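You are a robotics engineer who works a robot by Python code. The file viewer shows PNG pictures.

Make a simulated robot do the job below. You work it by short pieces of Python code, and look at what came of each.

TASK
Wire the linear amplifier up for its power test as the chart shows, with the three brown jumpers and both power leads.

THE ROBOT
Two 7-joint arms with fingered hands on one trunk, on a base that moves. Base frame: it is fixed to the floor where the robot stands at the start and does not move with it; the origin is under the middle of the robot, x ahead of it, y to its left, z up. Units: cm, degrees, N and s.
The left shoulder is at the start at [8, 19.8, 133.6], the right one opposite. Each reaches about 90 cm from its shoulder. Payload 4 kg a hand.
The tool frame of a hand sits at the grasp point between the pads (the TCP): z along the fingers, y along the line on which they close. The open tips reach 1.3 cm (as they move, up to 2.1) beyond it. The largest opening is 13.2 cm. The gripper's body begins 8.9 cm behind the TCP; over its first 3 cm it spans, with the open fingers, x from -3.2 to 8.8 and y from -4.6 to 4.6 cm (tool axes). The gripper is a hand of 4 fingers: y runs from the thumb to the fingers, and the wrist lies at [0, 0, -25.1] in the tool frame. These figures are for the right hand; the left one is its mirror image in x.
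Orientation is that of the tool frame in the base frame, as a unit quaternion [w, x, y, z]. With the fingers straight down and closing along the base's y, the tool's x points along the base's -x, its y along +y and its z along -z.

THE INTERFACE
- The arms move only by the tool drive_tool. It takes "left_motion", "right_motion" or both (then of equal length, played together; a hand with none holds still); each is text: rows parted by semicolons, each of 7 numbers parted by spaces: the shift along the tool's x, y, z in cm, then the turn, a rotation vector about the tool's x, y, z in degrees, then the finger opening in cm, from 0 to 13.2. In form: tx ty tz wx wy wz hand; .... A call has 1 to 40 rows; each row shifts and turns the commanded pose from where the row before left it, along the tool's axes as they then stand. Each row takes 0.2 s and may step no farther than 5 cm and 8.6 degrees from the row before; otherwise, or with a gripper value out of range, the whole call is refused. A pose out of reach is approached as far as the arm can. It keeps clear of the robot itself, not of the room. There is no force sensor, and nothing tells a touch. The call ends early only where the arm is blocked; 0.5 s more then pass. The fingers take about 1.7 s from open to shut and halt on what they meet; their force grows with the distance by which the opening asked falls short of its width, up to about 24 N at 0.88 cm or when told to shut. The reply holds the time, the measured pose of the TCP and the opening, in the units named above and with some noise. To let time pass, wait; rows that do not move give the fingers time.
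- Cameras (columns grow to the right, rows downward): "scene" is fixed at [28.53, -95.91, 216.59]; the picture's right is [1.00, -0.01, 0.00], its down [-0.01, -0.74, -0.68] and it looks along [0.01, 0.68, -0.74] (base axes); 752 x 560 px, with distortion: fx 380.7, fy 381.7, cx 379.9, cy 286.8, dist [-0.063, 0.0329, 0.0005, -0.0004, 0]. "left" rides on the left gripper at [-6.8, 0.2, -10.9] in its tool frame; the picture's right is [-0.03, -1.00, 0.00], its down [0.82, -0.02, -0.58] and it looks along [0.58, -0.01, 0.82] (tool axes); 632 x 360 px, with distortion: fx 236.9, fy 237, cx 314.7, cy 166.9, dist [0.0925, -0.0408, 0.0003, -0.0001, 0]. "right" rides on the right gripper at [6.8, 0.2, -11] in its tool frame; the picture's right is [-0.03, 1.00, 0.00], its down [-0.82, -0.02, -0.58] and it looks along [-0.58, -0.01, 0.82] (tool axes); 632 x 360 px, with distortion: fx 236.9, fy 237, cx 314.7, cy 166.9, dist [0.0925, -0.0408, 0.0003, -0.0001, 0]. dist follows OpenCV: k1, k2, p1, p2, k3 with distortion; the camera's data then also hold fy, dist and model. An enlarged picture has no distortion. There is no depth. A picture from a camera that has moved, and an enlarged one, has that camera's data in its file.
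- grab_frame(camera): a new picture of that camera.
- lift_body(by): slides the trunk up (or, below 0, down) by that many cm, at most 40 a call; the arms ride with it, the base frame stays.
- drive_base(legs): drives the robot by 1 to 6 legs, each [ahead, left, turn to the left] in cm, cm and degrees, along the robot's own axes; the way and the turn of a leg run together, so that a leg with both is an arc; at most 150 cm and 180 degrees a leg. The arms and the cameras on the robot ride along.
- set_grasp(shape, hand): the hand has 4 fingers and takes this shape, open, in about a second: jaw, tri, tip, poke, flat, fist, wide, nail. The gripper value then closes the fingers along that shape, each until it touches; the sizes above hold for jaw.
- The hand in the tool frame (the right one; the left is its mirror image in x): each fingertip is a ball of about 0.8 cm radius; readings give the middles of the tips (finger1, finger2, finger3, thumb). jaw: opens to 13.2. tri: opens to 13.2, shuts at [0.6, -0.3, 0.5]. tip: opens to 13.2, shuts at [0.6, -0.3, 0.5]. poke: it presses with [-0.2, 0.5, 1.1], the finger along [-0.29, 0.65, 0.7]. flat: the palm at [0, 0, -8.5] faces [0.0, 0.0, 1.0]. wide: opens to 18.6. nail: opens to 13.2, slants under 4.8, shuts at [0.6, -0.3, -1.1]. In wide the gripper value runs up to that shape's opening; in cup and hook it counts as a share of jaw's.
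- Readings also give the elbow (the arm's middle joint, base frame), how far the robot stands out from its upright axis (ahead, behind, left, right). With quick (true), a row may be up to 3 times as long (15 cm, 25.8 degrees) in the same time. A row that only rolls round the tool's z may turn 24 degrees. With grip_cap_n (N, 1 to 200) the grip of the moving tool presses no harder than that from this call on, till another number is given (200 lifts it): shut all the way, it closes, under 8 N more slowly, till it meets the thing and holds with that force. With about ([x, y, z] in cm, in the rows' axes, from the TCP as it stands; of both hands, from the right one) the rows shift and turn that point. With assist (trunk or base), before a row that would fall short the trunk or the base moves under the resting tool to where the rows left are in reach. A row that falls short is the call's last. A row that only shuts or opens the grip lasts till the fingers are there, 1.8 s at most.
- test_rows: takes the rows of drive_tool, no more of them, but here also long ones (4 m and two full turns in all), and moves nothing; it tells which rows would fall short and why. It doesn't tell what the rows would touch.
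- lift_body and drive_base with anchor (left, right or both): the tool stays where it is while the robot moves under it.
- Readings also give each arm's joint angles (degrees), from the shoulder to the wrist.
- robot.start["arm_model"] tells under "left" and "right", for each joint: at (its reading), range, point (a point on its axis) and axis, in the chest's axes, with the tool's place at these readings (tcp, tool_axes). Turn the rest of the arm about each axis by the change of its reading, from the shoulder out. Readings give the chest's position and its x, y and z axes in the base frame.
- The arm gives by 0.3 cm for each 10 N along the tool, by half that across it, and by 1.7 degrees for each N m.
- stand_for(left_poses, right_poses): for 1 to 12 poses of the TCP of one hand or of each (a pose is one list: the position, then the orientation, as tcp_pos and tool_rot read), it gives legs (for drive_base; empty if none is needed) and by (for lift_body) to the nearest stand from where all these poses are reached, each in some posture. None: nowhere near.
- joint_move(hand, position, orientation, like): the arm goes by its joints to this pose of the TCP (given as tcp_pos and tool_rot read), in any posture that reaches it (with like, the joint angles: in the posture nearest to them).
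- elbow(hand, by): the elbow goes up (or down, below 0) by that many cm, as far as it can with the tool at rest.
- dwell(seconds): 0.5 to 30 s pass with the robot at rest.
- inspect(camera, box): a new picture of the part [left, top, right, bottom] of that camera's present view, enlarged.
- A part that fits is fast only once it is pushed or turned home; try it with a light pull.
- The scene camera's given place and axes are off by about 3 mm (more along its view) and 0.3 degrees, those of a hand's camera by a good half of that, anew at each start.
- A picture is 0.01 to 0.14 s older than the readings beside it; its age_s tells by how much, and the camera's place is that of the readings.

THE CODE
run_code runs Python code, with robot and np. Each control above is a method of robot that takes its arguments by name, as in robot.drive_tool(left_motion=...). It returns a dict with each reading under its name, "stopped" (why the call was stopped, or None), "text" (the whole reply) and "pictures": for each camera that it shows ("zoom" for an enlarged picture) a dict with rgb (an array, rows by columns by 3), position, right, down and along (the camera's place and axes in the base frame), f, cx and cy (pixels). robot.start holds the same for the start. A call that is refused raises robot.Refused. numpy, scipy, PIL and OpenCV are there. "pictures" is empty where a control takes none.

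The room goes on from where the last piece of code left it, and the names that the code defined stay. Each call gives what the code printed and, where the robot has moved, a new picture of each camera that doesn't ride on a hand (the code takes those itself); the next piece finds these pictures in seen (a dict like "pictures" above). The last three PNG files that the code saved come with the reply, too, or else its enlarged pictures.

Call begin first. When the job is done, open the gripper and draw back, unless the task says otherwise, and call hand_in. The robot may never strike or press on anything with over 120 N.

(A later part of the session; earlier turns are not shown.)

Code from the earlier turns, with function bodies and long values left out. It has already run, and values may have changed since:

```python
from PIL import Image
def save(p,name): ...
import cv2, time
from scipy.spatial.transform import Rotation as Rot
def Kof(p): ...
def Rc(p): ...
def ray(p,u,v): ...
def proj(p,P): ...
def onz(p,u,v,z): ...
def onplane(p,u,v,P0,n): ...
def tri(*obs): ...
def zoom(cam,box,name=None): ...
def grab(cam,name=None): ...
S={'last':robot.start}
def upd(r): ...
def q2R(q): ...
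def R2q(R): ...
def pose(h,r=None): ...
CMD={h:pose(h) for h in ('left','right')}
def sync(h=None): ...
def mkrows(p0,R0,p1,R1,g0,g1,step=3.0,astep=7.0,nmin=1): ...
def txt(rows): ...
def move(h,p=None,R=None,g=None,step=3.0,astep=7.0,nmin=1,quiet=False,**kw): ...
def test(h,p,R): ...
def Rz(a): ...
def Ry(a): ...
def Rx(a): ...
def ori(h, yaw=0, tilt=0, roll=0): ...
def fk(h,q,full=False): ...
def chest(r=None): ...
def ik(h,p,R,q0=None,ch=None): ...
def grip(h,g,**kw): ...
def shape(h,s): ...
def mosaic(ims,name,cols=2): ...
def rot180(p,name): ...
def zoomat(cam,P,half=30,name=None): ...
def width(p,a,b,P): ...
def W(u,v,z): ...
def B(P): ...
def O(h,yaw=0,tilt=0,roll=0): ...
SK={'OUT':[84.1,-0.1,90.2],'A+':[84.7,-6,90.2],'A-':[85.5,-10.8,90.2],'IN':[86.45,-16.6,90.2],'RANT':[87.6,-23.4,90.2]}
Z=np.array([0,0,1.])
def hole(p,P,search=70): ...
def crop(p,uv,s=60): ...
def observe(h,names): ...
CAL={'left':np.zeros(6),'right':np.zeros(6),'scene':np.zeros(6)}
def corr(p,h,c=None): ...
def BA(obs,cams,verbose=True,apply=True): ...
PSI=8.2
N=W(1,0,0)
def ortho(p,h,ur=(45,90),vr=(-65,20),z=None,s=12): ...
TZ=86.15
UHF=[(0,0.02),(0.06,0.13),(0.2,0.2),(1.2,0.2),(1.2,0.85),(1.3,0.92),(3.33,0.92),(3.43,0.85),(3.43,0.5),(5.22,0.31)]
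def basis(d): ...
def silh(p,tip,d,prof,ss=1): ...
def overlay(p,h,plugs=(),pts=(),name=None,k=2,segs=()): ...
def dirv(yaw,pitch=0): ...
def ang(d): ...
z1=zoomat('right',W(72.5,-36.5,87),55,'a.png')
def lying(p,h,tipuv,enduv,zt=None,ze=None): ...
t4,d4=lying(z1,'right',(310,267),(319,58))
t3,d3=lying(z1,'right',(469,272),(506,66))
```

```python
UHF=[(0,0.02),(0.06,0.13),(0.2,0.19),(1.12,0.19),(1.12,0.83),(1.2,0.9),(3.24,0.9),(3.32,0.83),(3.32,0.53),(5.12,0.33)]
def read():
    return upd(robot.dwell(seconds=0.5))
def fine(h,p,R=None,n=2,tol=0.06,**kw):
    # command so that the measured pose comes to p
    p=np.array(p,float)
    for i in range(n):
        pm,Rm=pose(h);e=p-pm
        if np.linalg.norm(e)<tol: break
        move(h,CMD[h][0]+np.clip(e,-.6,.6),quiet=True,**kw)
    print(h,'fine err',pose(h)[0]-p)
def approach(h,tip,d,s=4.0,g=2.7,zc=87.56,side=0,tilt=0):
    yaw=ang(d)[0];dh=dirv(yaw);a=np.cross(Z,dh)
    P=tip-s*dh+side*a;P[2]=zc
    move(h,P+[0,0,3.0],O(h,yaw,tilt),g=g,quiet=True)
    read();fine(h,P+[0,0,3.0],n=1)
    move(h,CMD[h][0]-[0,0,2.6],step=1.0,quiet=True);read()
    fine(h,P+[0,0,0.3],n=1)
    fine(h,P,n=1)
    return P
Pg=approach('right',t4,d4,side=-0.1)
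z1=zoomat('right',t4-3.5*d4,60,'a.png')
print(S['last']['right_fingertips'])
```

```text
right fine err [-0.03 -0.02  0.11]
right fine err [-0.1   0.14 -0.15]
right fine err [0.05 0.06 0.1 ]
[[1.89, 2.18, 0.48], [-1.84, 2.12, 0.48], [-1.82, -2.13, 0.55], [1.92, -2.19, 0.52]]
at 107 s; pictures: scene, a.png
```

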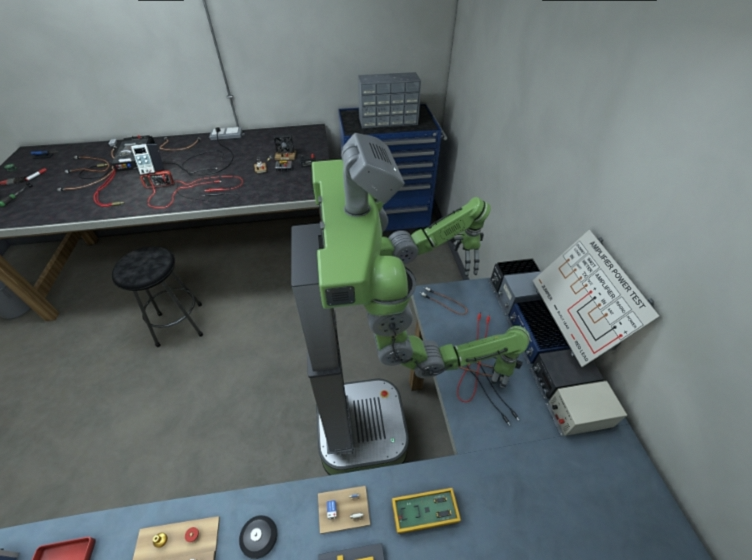

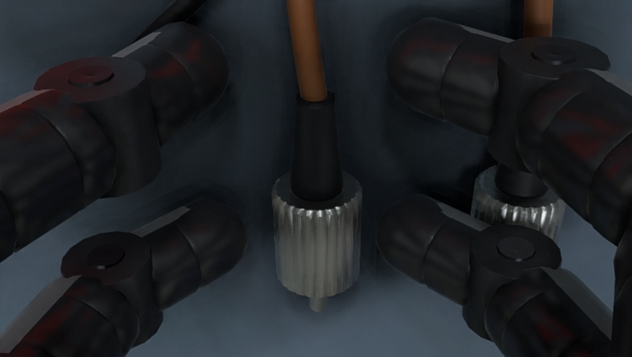

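```python
move('right',CMD['right'][0]-[0,0,0.1])
grip('right',0,grip_cap_n=7)
z1=zoomat('right',t4-3.5*d4,60,'a.png')
grip('right',0,grip_cap_n=20);read();print(S['last']['right_fingertips'],pose('right')[0])
z1=zoomat('right',t4-3.5*d4,60,'b.png')
```

```text
right at [ 75.4  -25.17  87.57] err [0.01 0.21 0.27] rot err [ 0.27 -0.4   0.03] w 2.68 t 108.0
right width 0.54 tips [[1.82, 1.11, 0.54], [-1.74, 1.61, 0.5], [-1.8, -1.71, 0.68], [1.95, -0.81, 0.54]]
right width 0.01 tips [[1.8, 0.89, 0.61], [-1.83, 1.42, 0.58], [-1.97, -1.37, 0.51], [1.82, -0.63, 0.72]]
[[1.8, 0.89, 0.61], [-1.83, 1.42, 0.58], [-1.97, -1.37, 0.51], [1.82, -0.63, 0.72]] [ 75.31 -25.4   87.54]
at 111 s; pictures: scene, a.png, b.png
```

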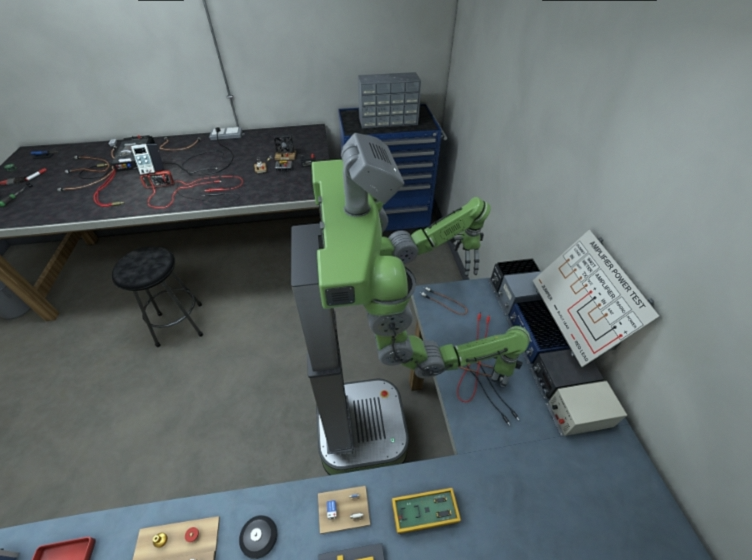

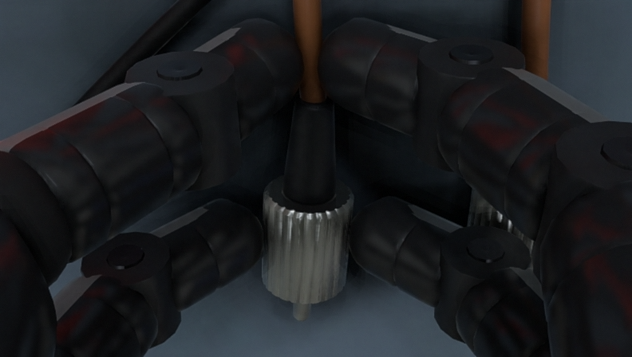

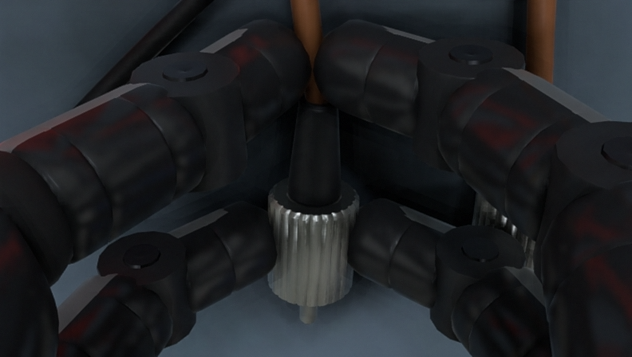

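```python
move('right',CMD['right'][0]+[0,0,3.1],step=0.8)
move('right',W(75.5,-35.84,90.7),O('right',0,0),step=1.0,astep=4)
read();print(S['last']['right_fingertips'])
print(test('left',W(76,-15,98),O('left',-85,0)))
print(test('left',W(76,-15,98),O('left',-85,20)))
grab('right','a.png')
```

```text
right at [ 75.2  -25.24  90.54] err [-0.19  0.14  0.14] rot err [ 0.16 -0.38  0.03] w 0.01 t 114.9
right at [ 79.67 -24.47  90.67] err [-0.17  0.24 -0.03] rot err [ 0.01 -0.11 -0.29] w 0.01 t 117.1
[[1.8, 0.89, 0.61], [-1.83, 1.42, 0.58], [-1.97, -1.37, 0.51], [1.82, -0.63, 0.72]]
every row is in reach
left fingertips at the last pose, as now bent (base frame): [[69.6, -3.9, 97.5], [70.5, -7.4, 97.5], [84.9, -4.1, 97.5], [84.1, -0.6, 97.5]]
every row is in reach
left fingertips at the last pose, as now bent (base frame): [[69.7, -4.2, 96.9], [70.5, -7.5, 98.1], [84.9, -4.1, 98.1], [84.1, -0.8, 96.9]]
at 118 s; pictures: scene, a.png
```

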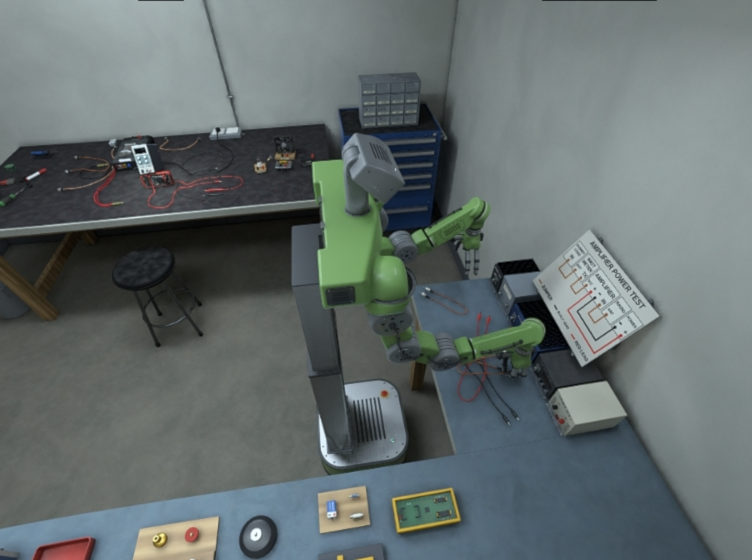

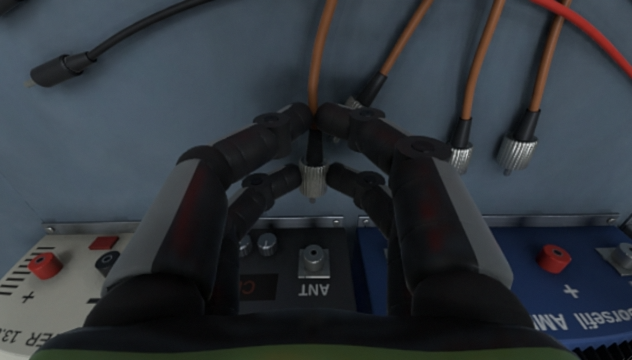

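```python
move('left',W(70,-2,104),O('left',-85,20),g=6)
move('left',W(76,-16,94),O('left',-85,25))
read();print(S['last']['left_joint angles'],S['last']['left_elbow'],pose('right')[0])
grab('left','a.png')
zl=zoomat('left',W(80,-35.8,90.15),36,'b.png')
zr=zoomat('right',W(79.5,-35.8,90.15),75,'c.png')
```

```text
left at [ 69.43   8.16 104.02] err [-0.14  0.16  0.02] rot err [ 0.07  0.08 -0.18] w 6.04 t 124.3
left at [77.16 -5.13 93.56] err [-0.35 -0.13 -0.44] rot err [ 0.1  -0.02 -0.22] w 6.04 t 126.8
[-8.6, 11.1, 36.4, 55.4, 164.3, 118.3, -22.5] [43.8, 5.55, 113.27] [ 79.68 -24.49  90.71]
at 129 s; pictures: scene, a.png, b.png, c.png
```

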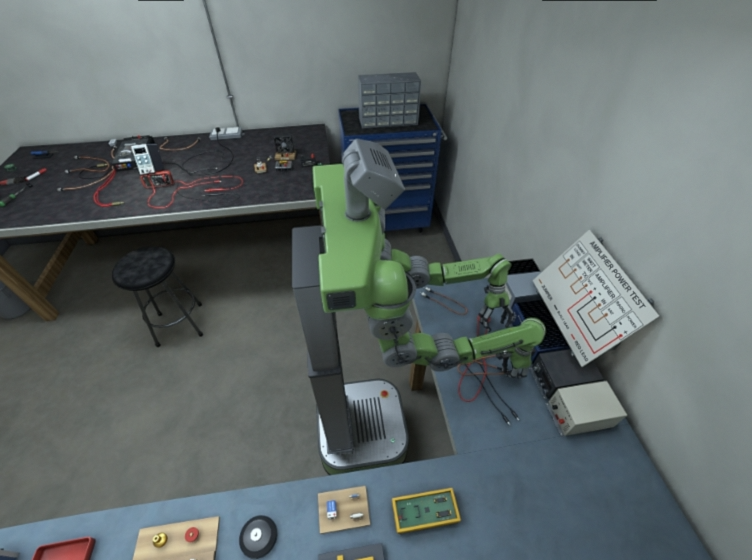

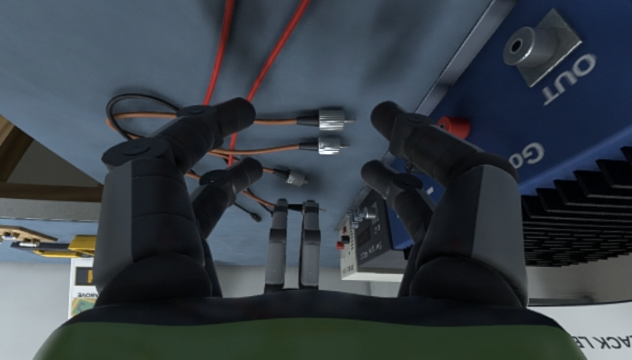

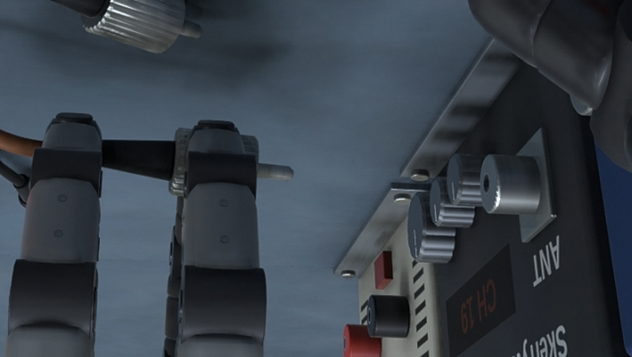

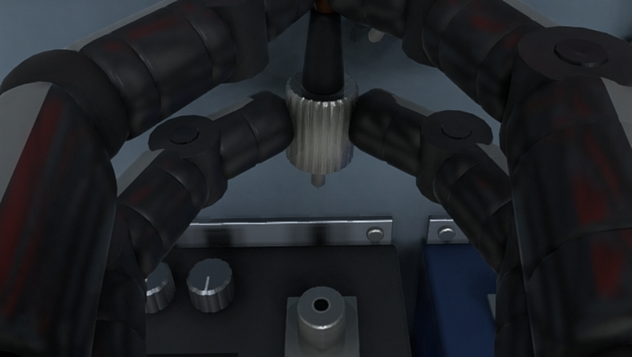

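```python
CAL['none']=np.zeros(6)
def anchor(p,h,sock,uv=None,search=25):
    pc=corr(p,h);P=SK[sock]
    if uv is None:
        uv,s=hole(pc,P,search)
    else: s=99
    o,w=ray(pc,*uv);e=(P-o)-w*np.dot(P-o,w)
    pc['position']=o+e;print(h,'hole',np.round(uv,1),'score',round(s,1),'shift',B(e));return pc
def axis2(pa,a1,a2,pb,b1,b2):
    # a1,b1: tip pixels; a2,b2: another pixel on the axis. pb: side view
    na=np.cross(ray(pa,*a1)[1],ray(pa,*a2)[1]);nb=np.cross(ray(pb,*b1)[1],ray(pb,*b2)[1])
    d=np.cross(na,nb);d/=np.linalg.norm(d);d*=np.sign(d@N)
    tip=onplane(pb,*b1,pa['position'],na);return tip,d
ar=anchor(zr,'right','RANT');al=anchor(zl,'left','RANT')
tip,d=axis2(ar,(318,186),(324,12),al,(293,174),(104,154.5))
print(B(tip-SK['RANT']),ang(d))
overlay(ar,'none',[(tip,d,UHF)],[SK['RANT']],'a.png');overlay(al,'none',[(tip,d,UHF)],[SK['RANT']],'b.png',segs=[(SK['RANT'],SK['RANT']-12*N)])
pm,Rm=pose('right');print('in tool',Rm.T@(tip-pm),Rm.T@d)
```

```text
right hole [320.7 304.5] score 6.3 shift [-0.04 -0.02 -0.06]
left hole [485.9 183.2] score 3.0 shift [0.11 0.   0.09]
[-5.39  0.03 -0.01] (np.float64(-2.8), np.float64(2.5))
in tool [-4.07 -0.21  0.56] [-1.   -0.05 -0.04]
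at 129 s; pictures: a.png, b.png
```

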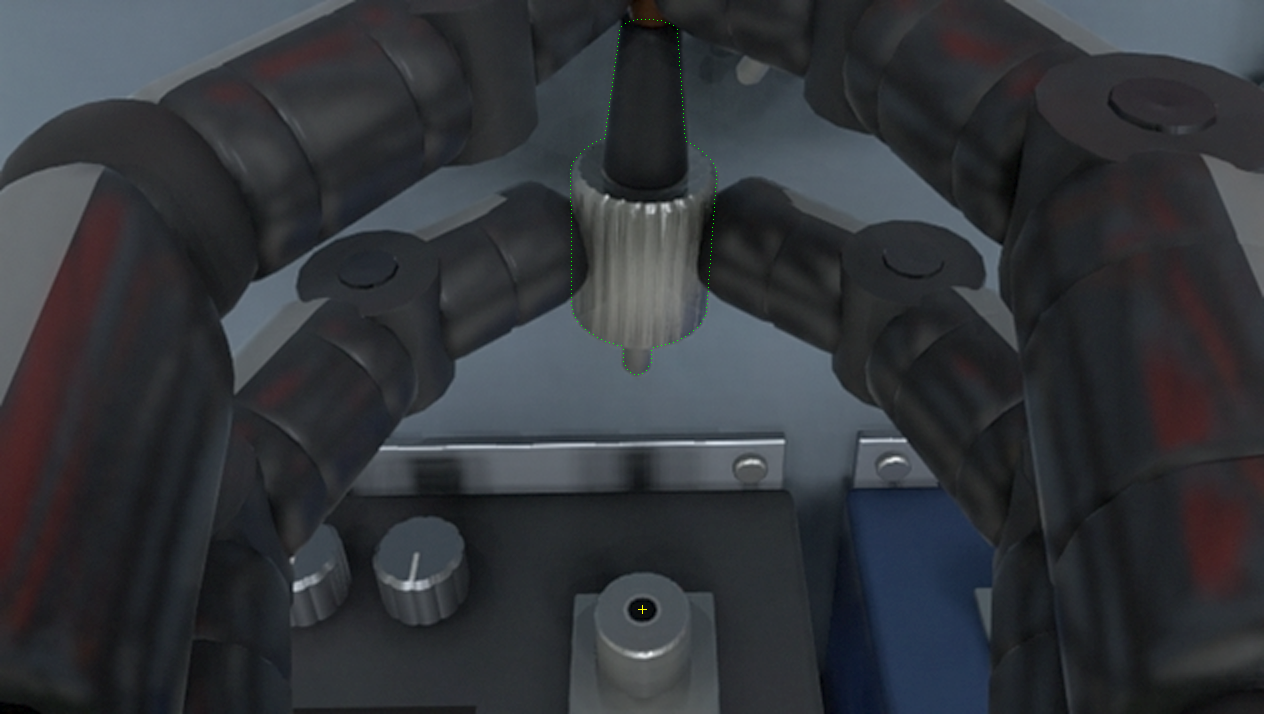

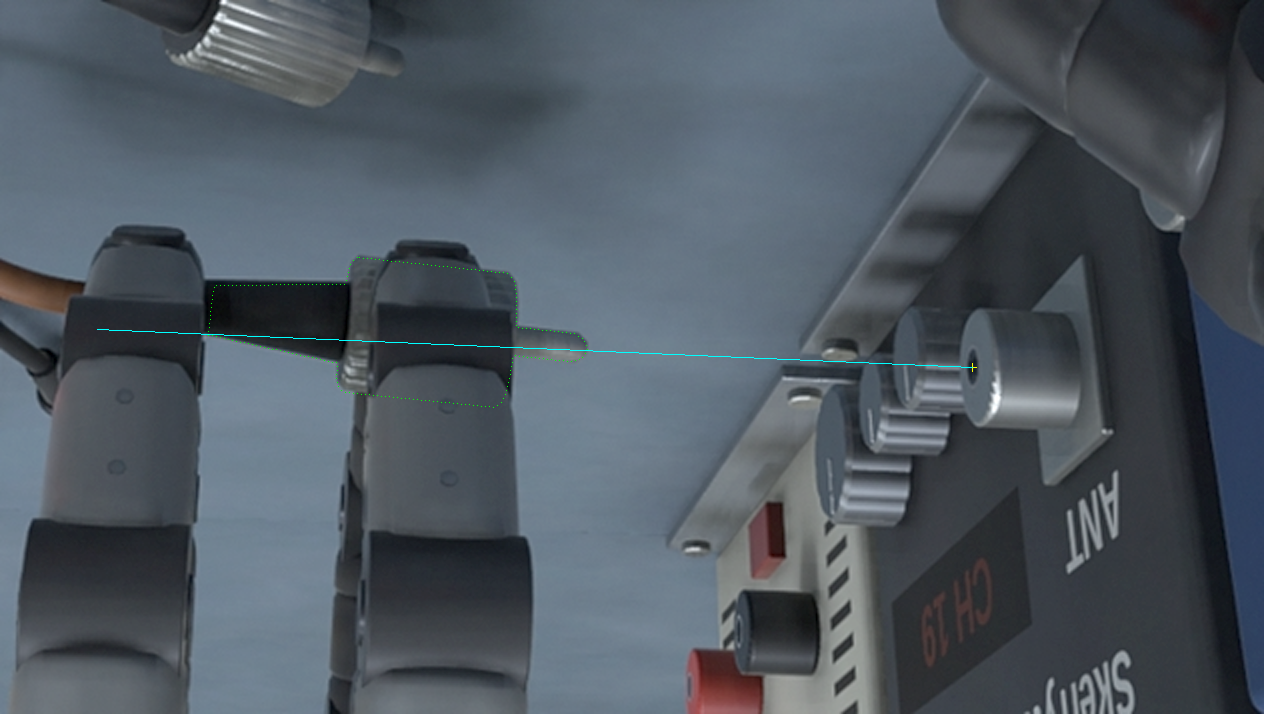

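```python
def align_rot(d,t):
    c=np.cross(d,t);s=np.linalg.norm(c)
    return np.eye(3) if s<1e-9 else Rot.from_rotvec(c/s*np.arctan2(s,d@t)).as_matrix()
HELD={}
def hold(h,tip,d):
    pm,Rm=pose(h);HELD[h]=(Rm.T@(tip-pm),Rm.T@d);print('held in tool',*HELD[h])
def heldnow(h):
    pm,Rm=pose(h);return pm+Rm@HELD[h][0],Rm@HELD[h][1]
def aim(h,sock,gap,rot=True,step=0.6,off=(0,0,0)):
    tip,d=heldnow(h);pc,Rcm=CMD[h];pm,Rm=pose(h)
    A=align_rot(d,N) if rot else np.eye(3)
    target=SK[sock]-gap*N+W(*off)
    pnew=target-A@(tip-pm)
    move(h,pc+(pnew-pm),A@Rcm,step=step,astep=3,quiet=True);read()
    tip,d=heldnow(h);print('tip rel',B(tip-SK[sock]),ang(d))
hold('right',tip,d)
aim('right','RANT',1.0)
aim('right','RANT',0.8,rot=False)
def views(h,o,sock,hs=30,ho=50):
    tip,d=heldnow(h);c=(tip-2*d+SK[sock])/2
    a=anchor(zoomat(h,tip-1.9*d,ho),h,sock);b=anchor(zoomat(o,c-1*d,hs),o,sock)
    return a,b
ar,al=views('right','left','RANT')
tip,d=heldnow('right')
overlay(ar,'none',[(tip,d,UHF)],[SK['RANT']],'a.png');overlay(al,'none',[(tip,d,UHF)],[SK['RANT']],'b.png',segs=[(SK['RANT'],SK['RANT']-12*N)]);
```

```text
held in tool [-4.07 -0.21  0.56] [-1.   -0.05 -0.04]
tip rel [-0.91 -0.13  0.22] (np.float64(0.1), np.float64(0.2))
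tip rel [-1.02  0.04 -0.11] (np.float64(0.1), np.float64(0.2))
right hole [311.9 310.6] score 6.2 shift [0.05 0.03 0.05]
left hole [421.2 177.6] score 2.9 shift [0.11 0.   0.09]
at 136 s; pictures: scene, a.png, b.png
```

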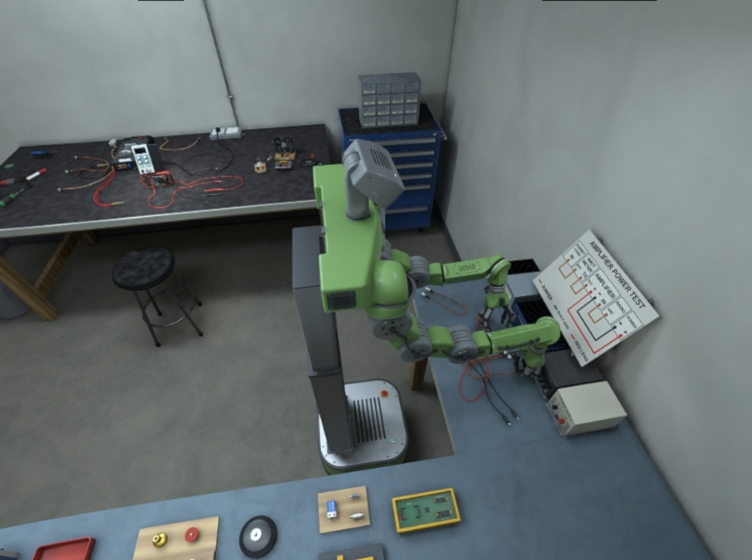

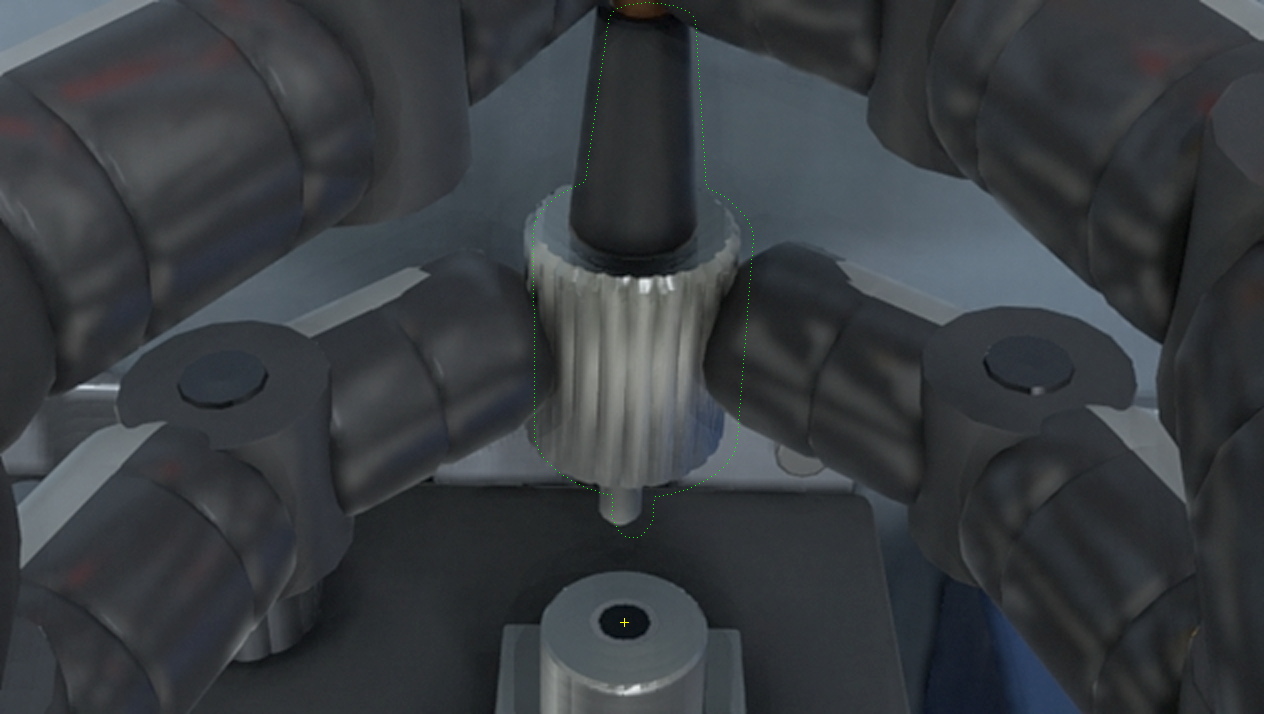

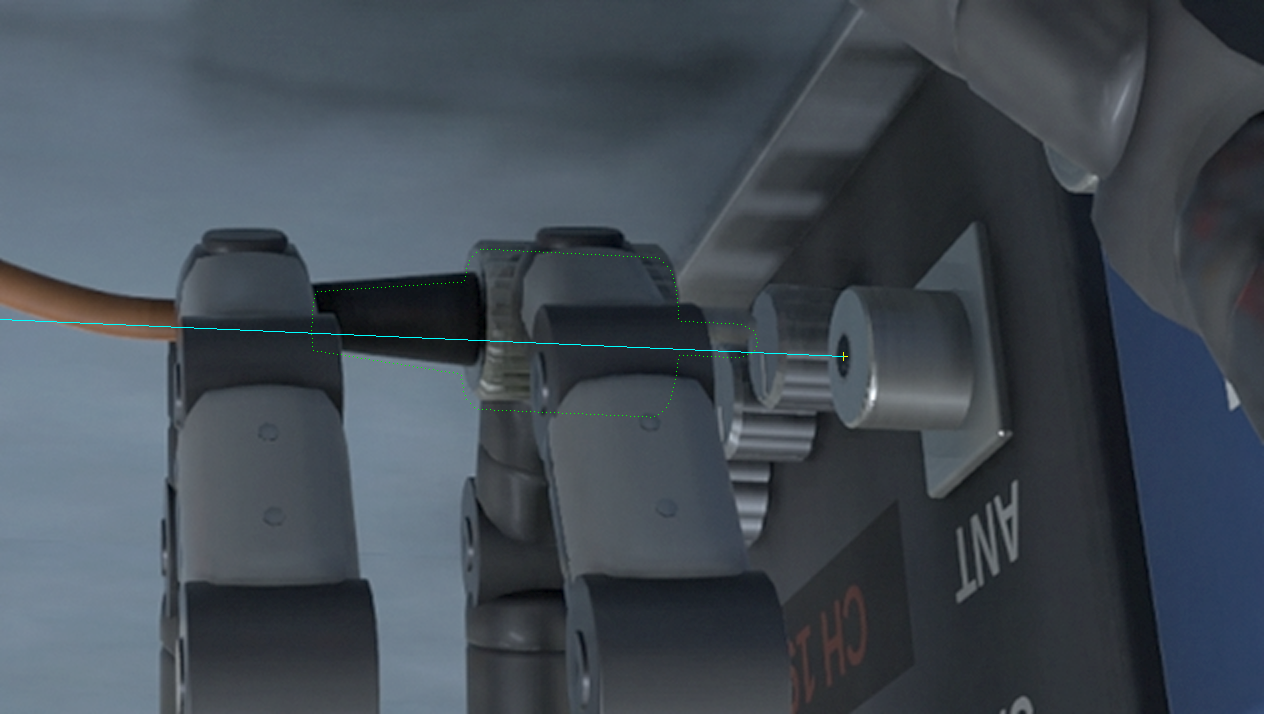

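```python
HC={}
def holdc(h,pa,tip,d):
    R=Rc(pa);HC[h]=(R.T@(tip-pa['position']),R.T@d)
def heldc(h,pa):
    R=Rc(pa);return pa['position']+R@HC[h][0],R@HC[h][1]
a0=anchor(zr,'right','RANT');b0=anchor(zl,'left','RANT')
tp,dd=axis2(a0,(318,186),(324,12),b0,(293,174),(104,154.5));holdc('right',a0,tp,dd)
tip,d=heldc('right',ar);print(B(tip-SK['RANT']),ang(d))
overlay(ar,'none',[(tip,d,UHF)],[SK['RANT']],'a.png');overlay(al,'none',[(tip,d,UHF)],[SK['RANT']],'b.png',segs=[(SK['RANT'],SK['RANT']-12*N)]);
for i in range(4):
    r=read();p=grab('right');pm,Rm=pose('right');print(B(pm),B(p['position']),Rm.T@(p['position']-pm),r['right_tool_rot'])
```

```text
right hole [320.7 304.5] score 6.3 shift [-0.04 -0.02 -0.06]
left hole [485.9 183.2] score 3.0 shift [0.11 0.   0.09]
[-0.92 -0.08 -0.25] (np.float64(0.0), np.float64(0.2))
[ 79.77 -35.8   90.77] [ 73.39 -36.05 101.89] [  6.83   0.08 -10.85] [-0.02, -0.097, 0.995, -0.002]
[ 79.76 -35.8   90.77] [ 73.39 -36.05 101.89] [  6.82   0.08 -10.85] [-0.02, -0.097, 0.995, -0.002]
[ 79.76 -35.8   90.77] [ 73.39 -36.05 101.89] [  6.82   0.08 -10.85] [-0.02, -0.097, 0.995, -0.002]
[ 79.77 -35.8   90.77] [ 73.39 -36.05 101.89] [  6.83   0.08 -10.85] [-0.02, -0.097, 0.995, -0.002]
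at 138 s; pictures: scene, a.png, b.png
```

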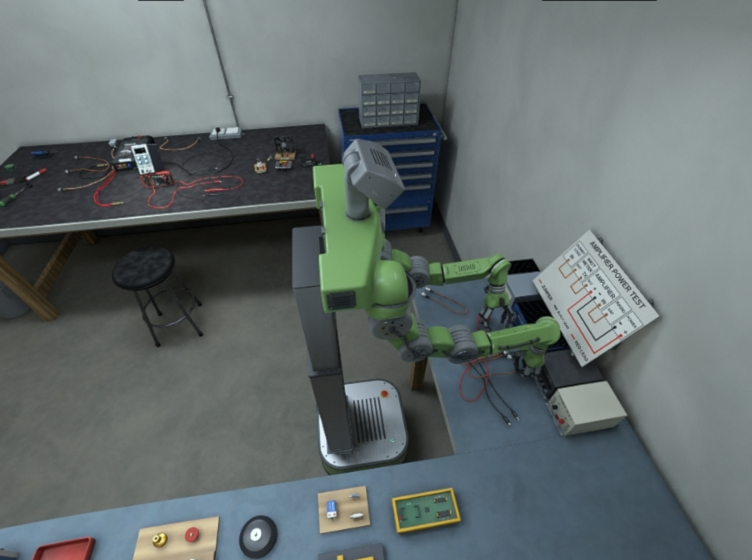

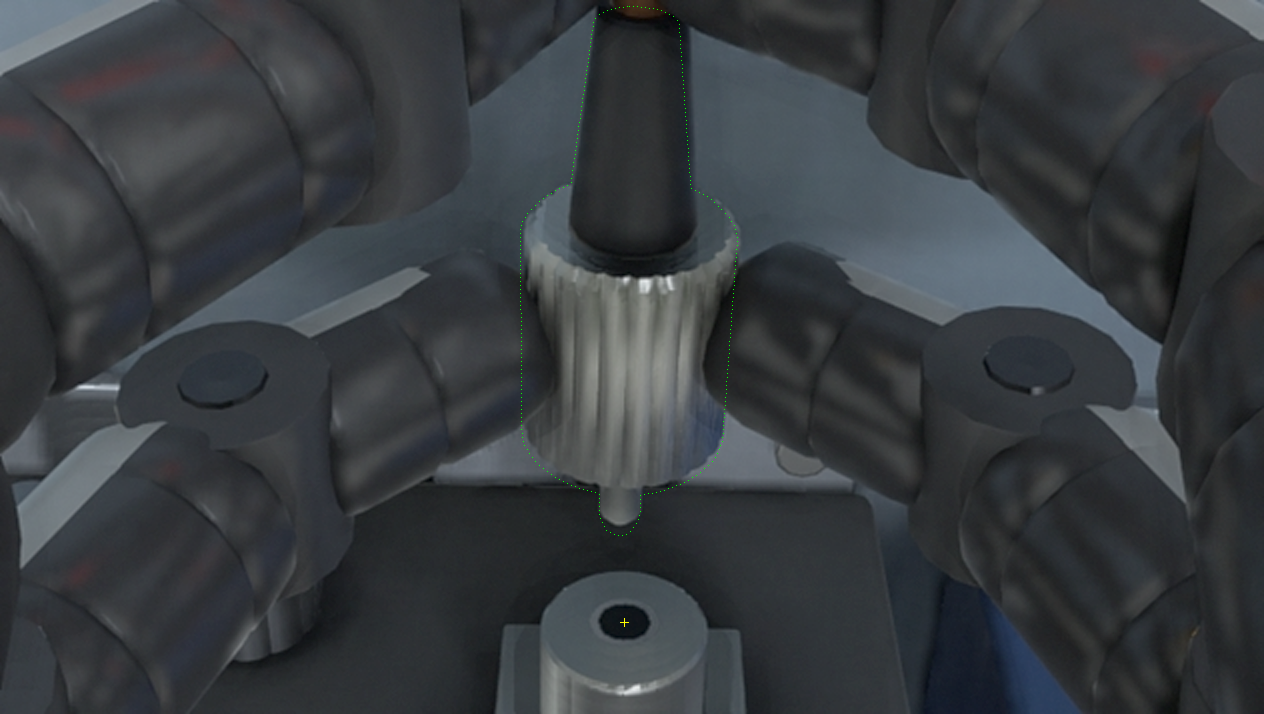

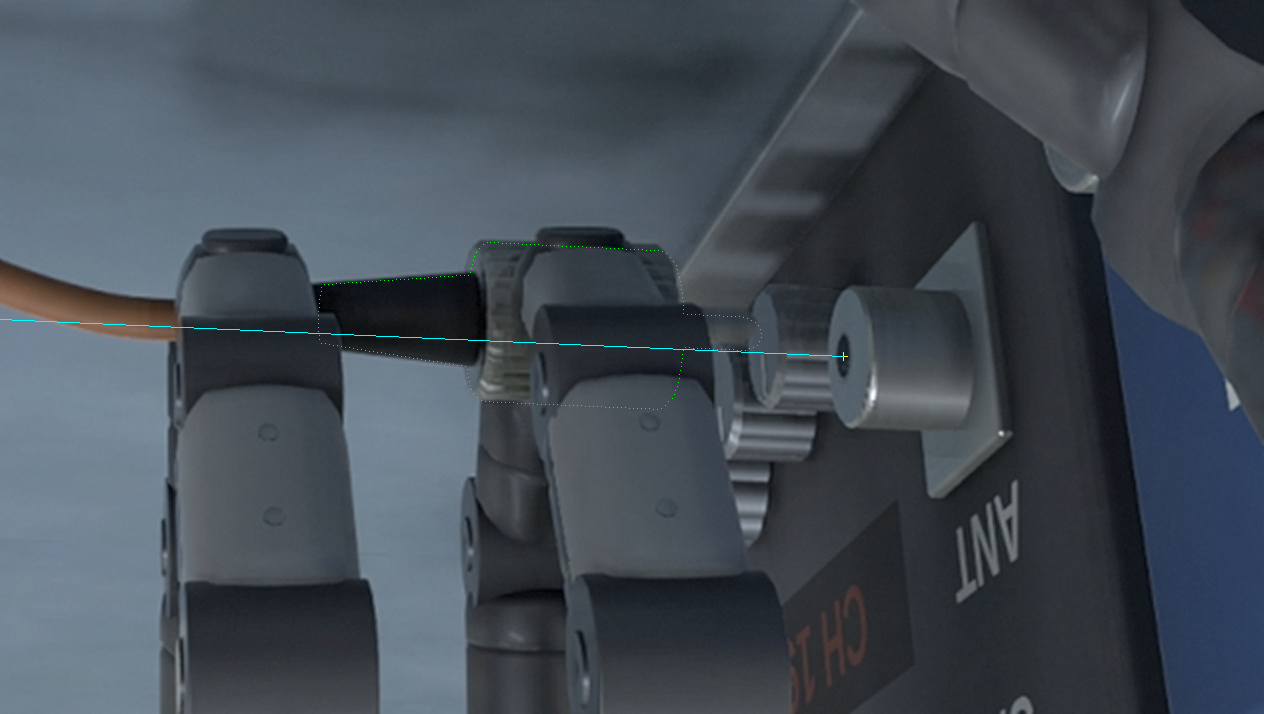

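```python
def meas(h,sock,ho=50,quiet=False):
    f=grab(h);tip,d=heldc(h,corr(f,h))
    u,v=proj(f,(tip-1.9*d+ (SK[sock]-tip)*0.25));hw=ho*632/360
    z=zoom(h,[u-hw,v-ho,u+hw,v+ho])
    pc=corr(z,h);uv,s=hole(pc,SK[sock],25)
    if s>2.2:
        o,w=ray(pc,*uv);P=SK[sock];e=(P-o)-w*np.dot(P-o,w);pc['position']=o+e
    tip,d=heldc(h,pc);rel=B(tip-SK[sock])
    if not quiet: print('rel',rel,ang(d),'score',round(s,1))
    return pc,tip,d,rel
def servo(h,sock,gap,n=4,tol=0.045,gain=0.8,rot=False):
    for i in range(n+1):
        pc,tip,d,rel=meas(h,sock)
        e=np.array([-gap,0,0])-rel
        if i==n or (np.abs(e[1:]).max()<tol and abs(e[0])<0.12 and not(rot and i==0)): break
        p,R=CMD[h];A=align_rot(d,N) if rot and i==0 else np.eye(3)
        pm=pose(h)[0]
        move(h,p+W(*e)*(gain if np.linalg.norm(e)<0.5 else 1)+(tip-pm)-A@(tip-pm),A@R,step=0.5,astep=3,quiet=True);read()
    return pc,tip,d,rel
def show(h,o,sock,pc,tip,d,prof=None,hs=30):
    prof=prof or UHF
    a=overlay(pc,'none',[(tip,d,prof)],[SK[sock]],'a.png')
    if o:
        b=anchor(zoomat(o,SK[sock]-2.5*N,hs),o,sock) if S.get('side',None) is None else None
        overlay(b,'none',[(tip,d,prof)],[SK[sock]],'b.png',segs=[(SK[sock],SK[sock]-12*N)])
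        return b
pc,tip,d,rel=servo('right','RANT',0.35)
al=show('right','left','RANT',pc,tip,d)
```

```text
rel [-0.92 -0.08 -0.25] (np.float64(0.0), np.float64(0.2)) score 6.2
rel [-0.41  0.06  0.05] (np.float64(-0.1), np.float64(0.2)) score 6.7
rel [-0.36  0.06  0.02] (np.float64(-0.1), np.float64(0.2)) score 6.6
rel [-0.31 -0.09 -0.04] (np.float64(-0.1), np.float64(0.3)) score 5.9
rel [-0.36  0.01  0.16] (np.float64(-0.1), np.float64(0.2)) score 6.3
left hole [421.5 177.6] score 2.9 shift [0.11 0.01 0.09]
at 142 s; pictures: scene, a.png, b.png
```

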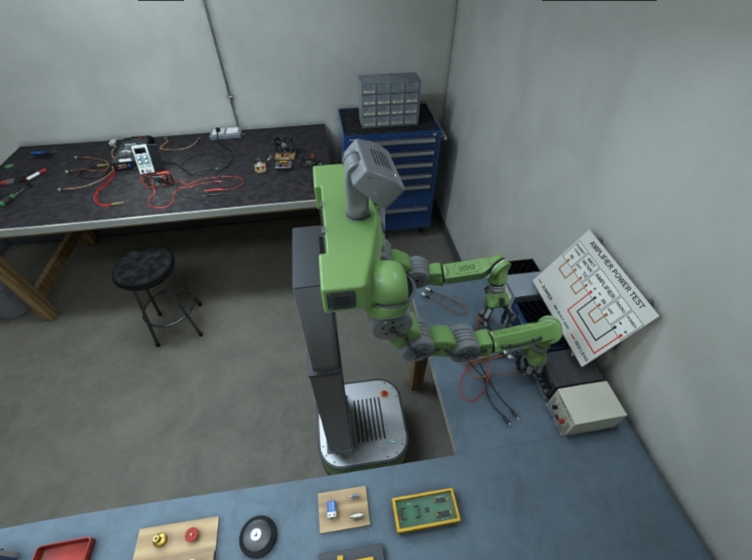

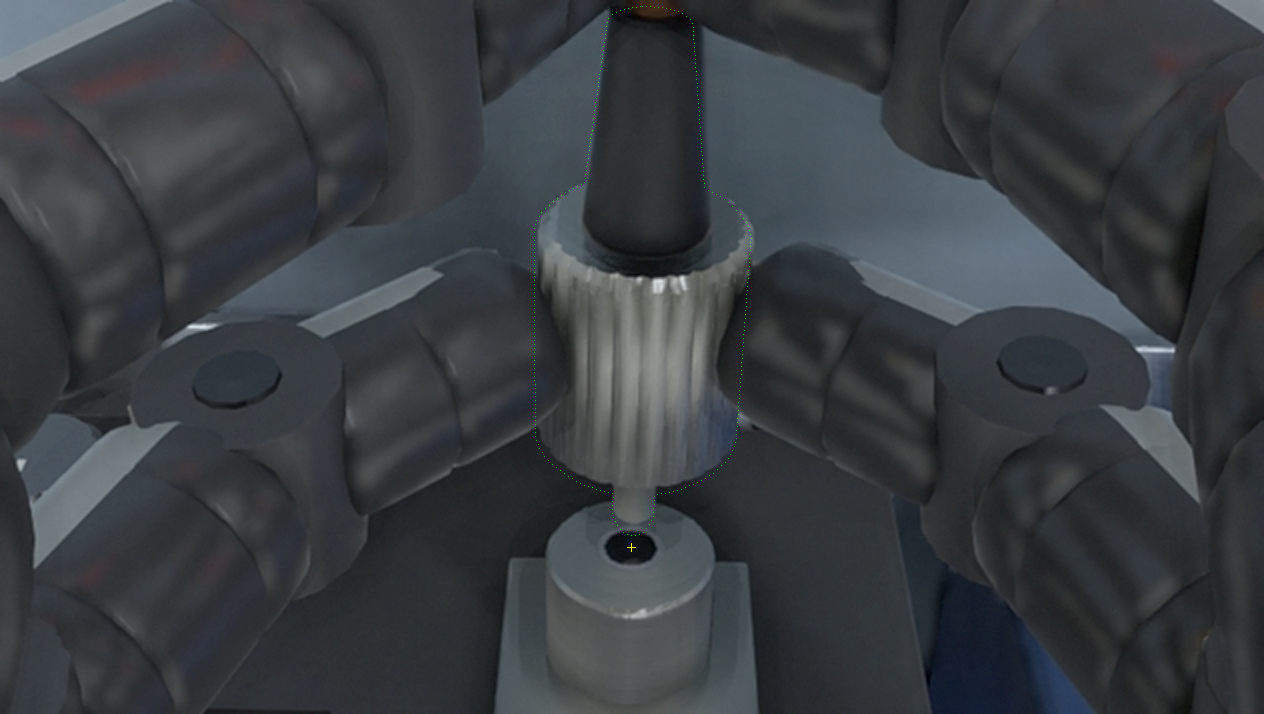

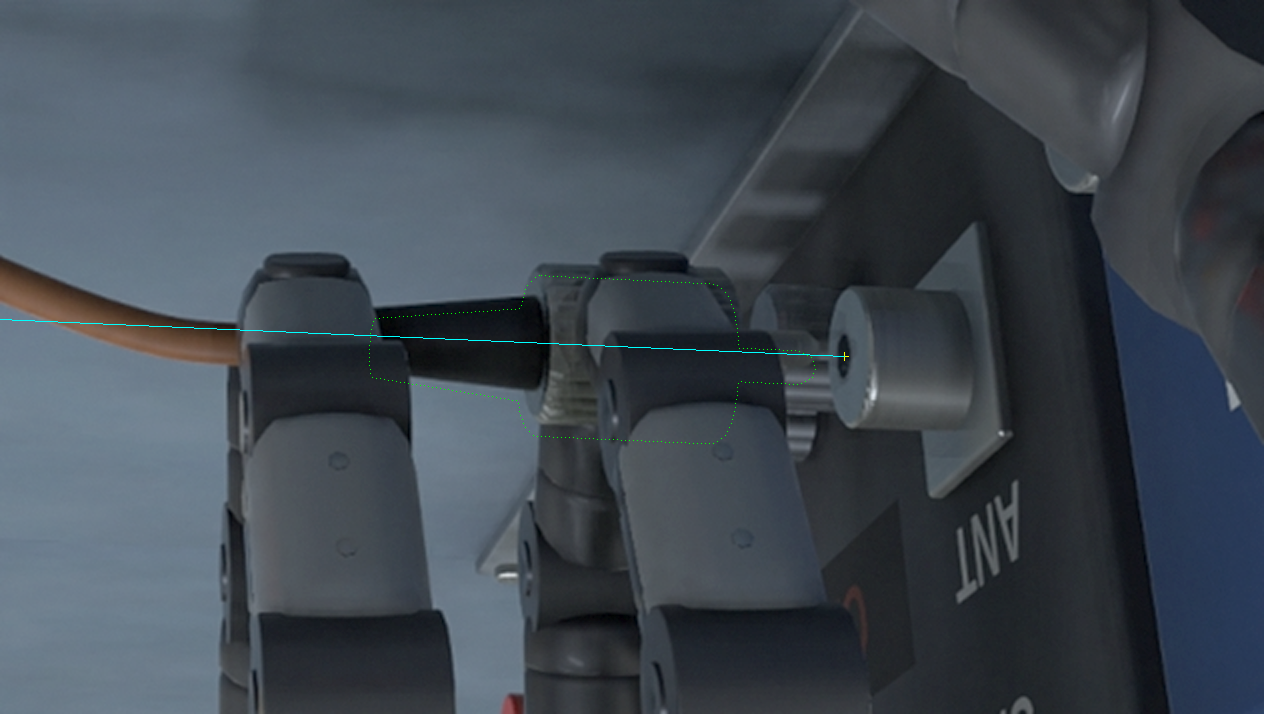

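```python
def zbox(cam,P,half):
    f=grab(cam);u,v=proj(f,P);hw=half*632/360
    x0=np.clip(u-hw,0,632-2*hw);y0=np.clip(v-half,0,360-2*half);return [x0,y0,x0+2*hw,y0+2*half]
def push(h,o,sock,steps,hs=30,ho=50,name='a.png'):
    bo=zbox(o,SK[sock]-2.5*N,hs) if o else None
    bh=zbox(h,heldc(h,corr(grab(h),h))[0]-1.5*N,ho);ims=[]
    for s in steps:
        move(h,CMD[h][0]+s*N,step=0.15,quiet=True);r=read()
        print(s,'cmd-meas',B(CMD[h][0]-pose(h)[0]),'tcp',B(pose(h)[0]-SK[sock]),r[h+'_fingertips'])
        ims.append(zoom(h,bh)['rgb'])
        if o: ims.append(zoom(o,bo)['rgb'])
    mosaic([(255*(i/255.)**0.75).astype(np.uint8) for i in ims],name,2)
push('right','left','RANT',[0.5,0.4,0.4])
```

```text
0.5 cmd-meas [ 0.31 -0.09 -0.19] tcp [-4.02  0.05  0.92] [[1.8, 0.89, 0.61], [-1.83, 1.42, 0.58], [-1.75, -1.25, 0.5], [1.82, -0.63, 0.72]]
0.4 cmd-meas [ 0.28 -0.08 -0.25] tcp [-3.59  0.04  0.98] [[1.8, 0.89, 0.61], [-1.83, 1.42, 0.58], [-1.75, -1.25, 0.5], [1.82, -0.63, 0.72]]
0.4 cmd-meas [ 0.45 -0.14 -0.09] tcp [-3.36  0.09  0.82] [[1.8, 0.89, 0.61], [-1.83, 1.42, 0.58], [-1.75, -1.25, 0.5], [1.82, -0.63, 0.72]]
at 146 s; pictures: scene, a.png
```

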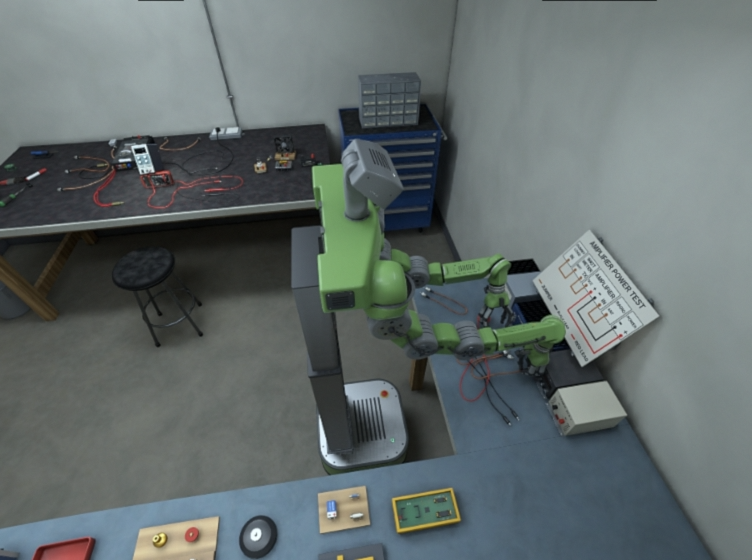

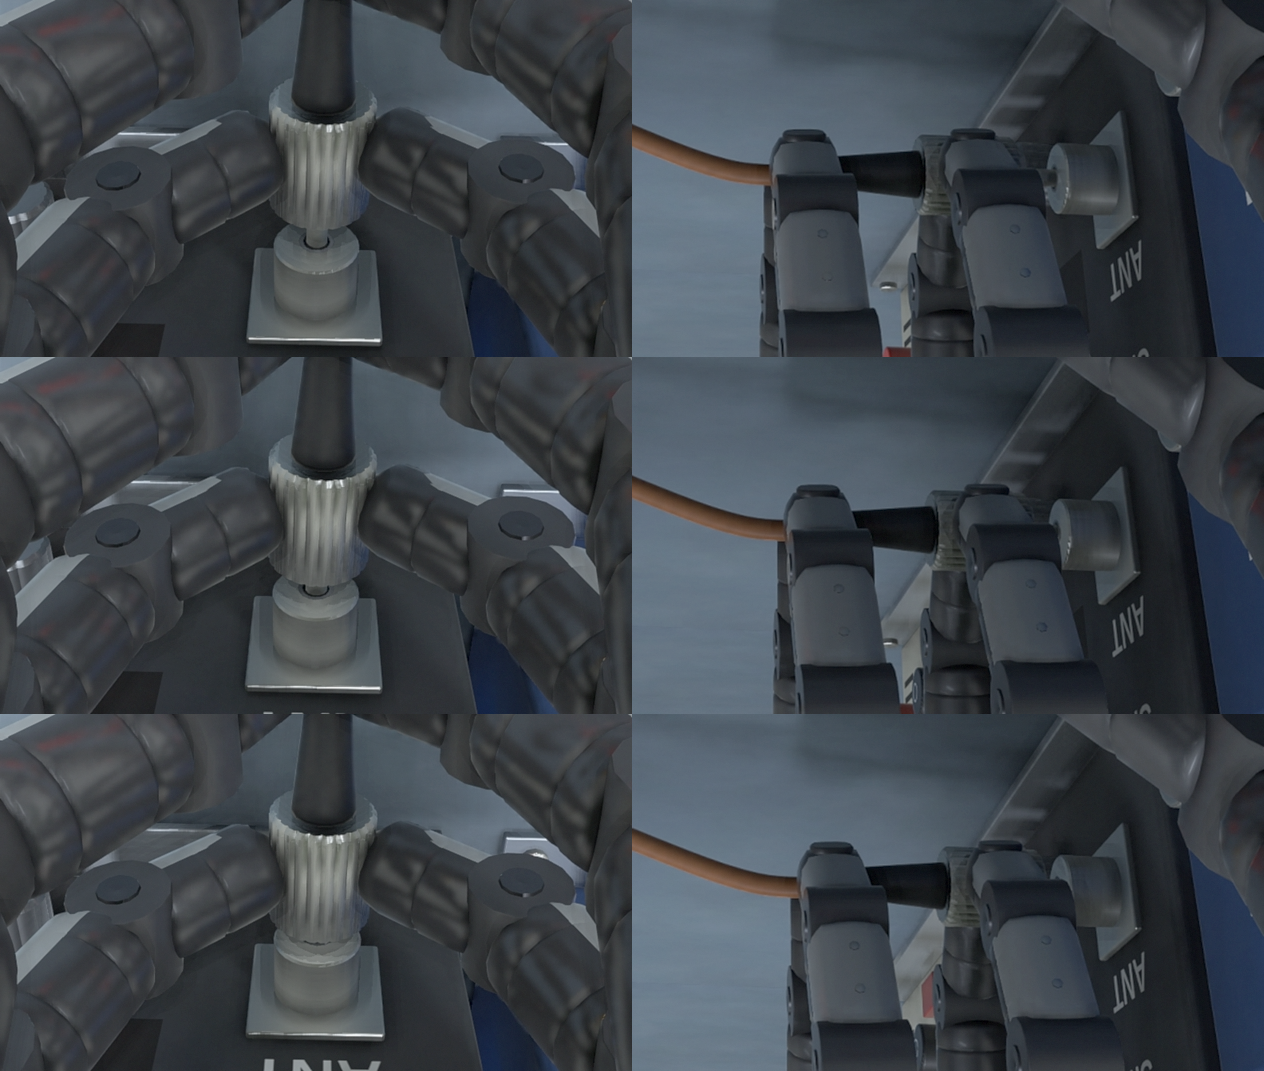

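```python
push('right','left','RANT',[0.3,0.3,0.3])
```

```text
0.3 cmd-meas [ 0.69 -0.2  -0.18] tcp [-3.3   0.16  0.91] [[1.8, 0.89, 0.61], [-1.83, 1.42, 0.58], [-1.75, -1.25, 0.5], [1.82, -0.63, 0.72]]
0.3 cmd-meas [ 0.63 -0.12 -0.14] tcp [-2.94  0.07  0.87] [[1.8, 0.89, 0.61], [-1.83, 1.42, 0.58], [-1.75, -1.25, 0.5], [1.82, -0.63, 0.72]]
0.3 cmd-meas [ 0.9  -0.11 -0.13] tcp [-2.91  0.07  0.86] [[1.8, 0.89, 0.61], [-1.83, 1.42, 0.58], [-1.86, -1.27, 0.39], [1.82, -0.63, 0.72]]
at 150 s; pictures: scene, a.png
```

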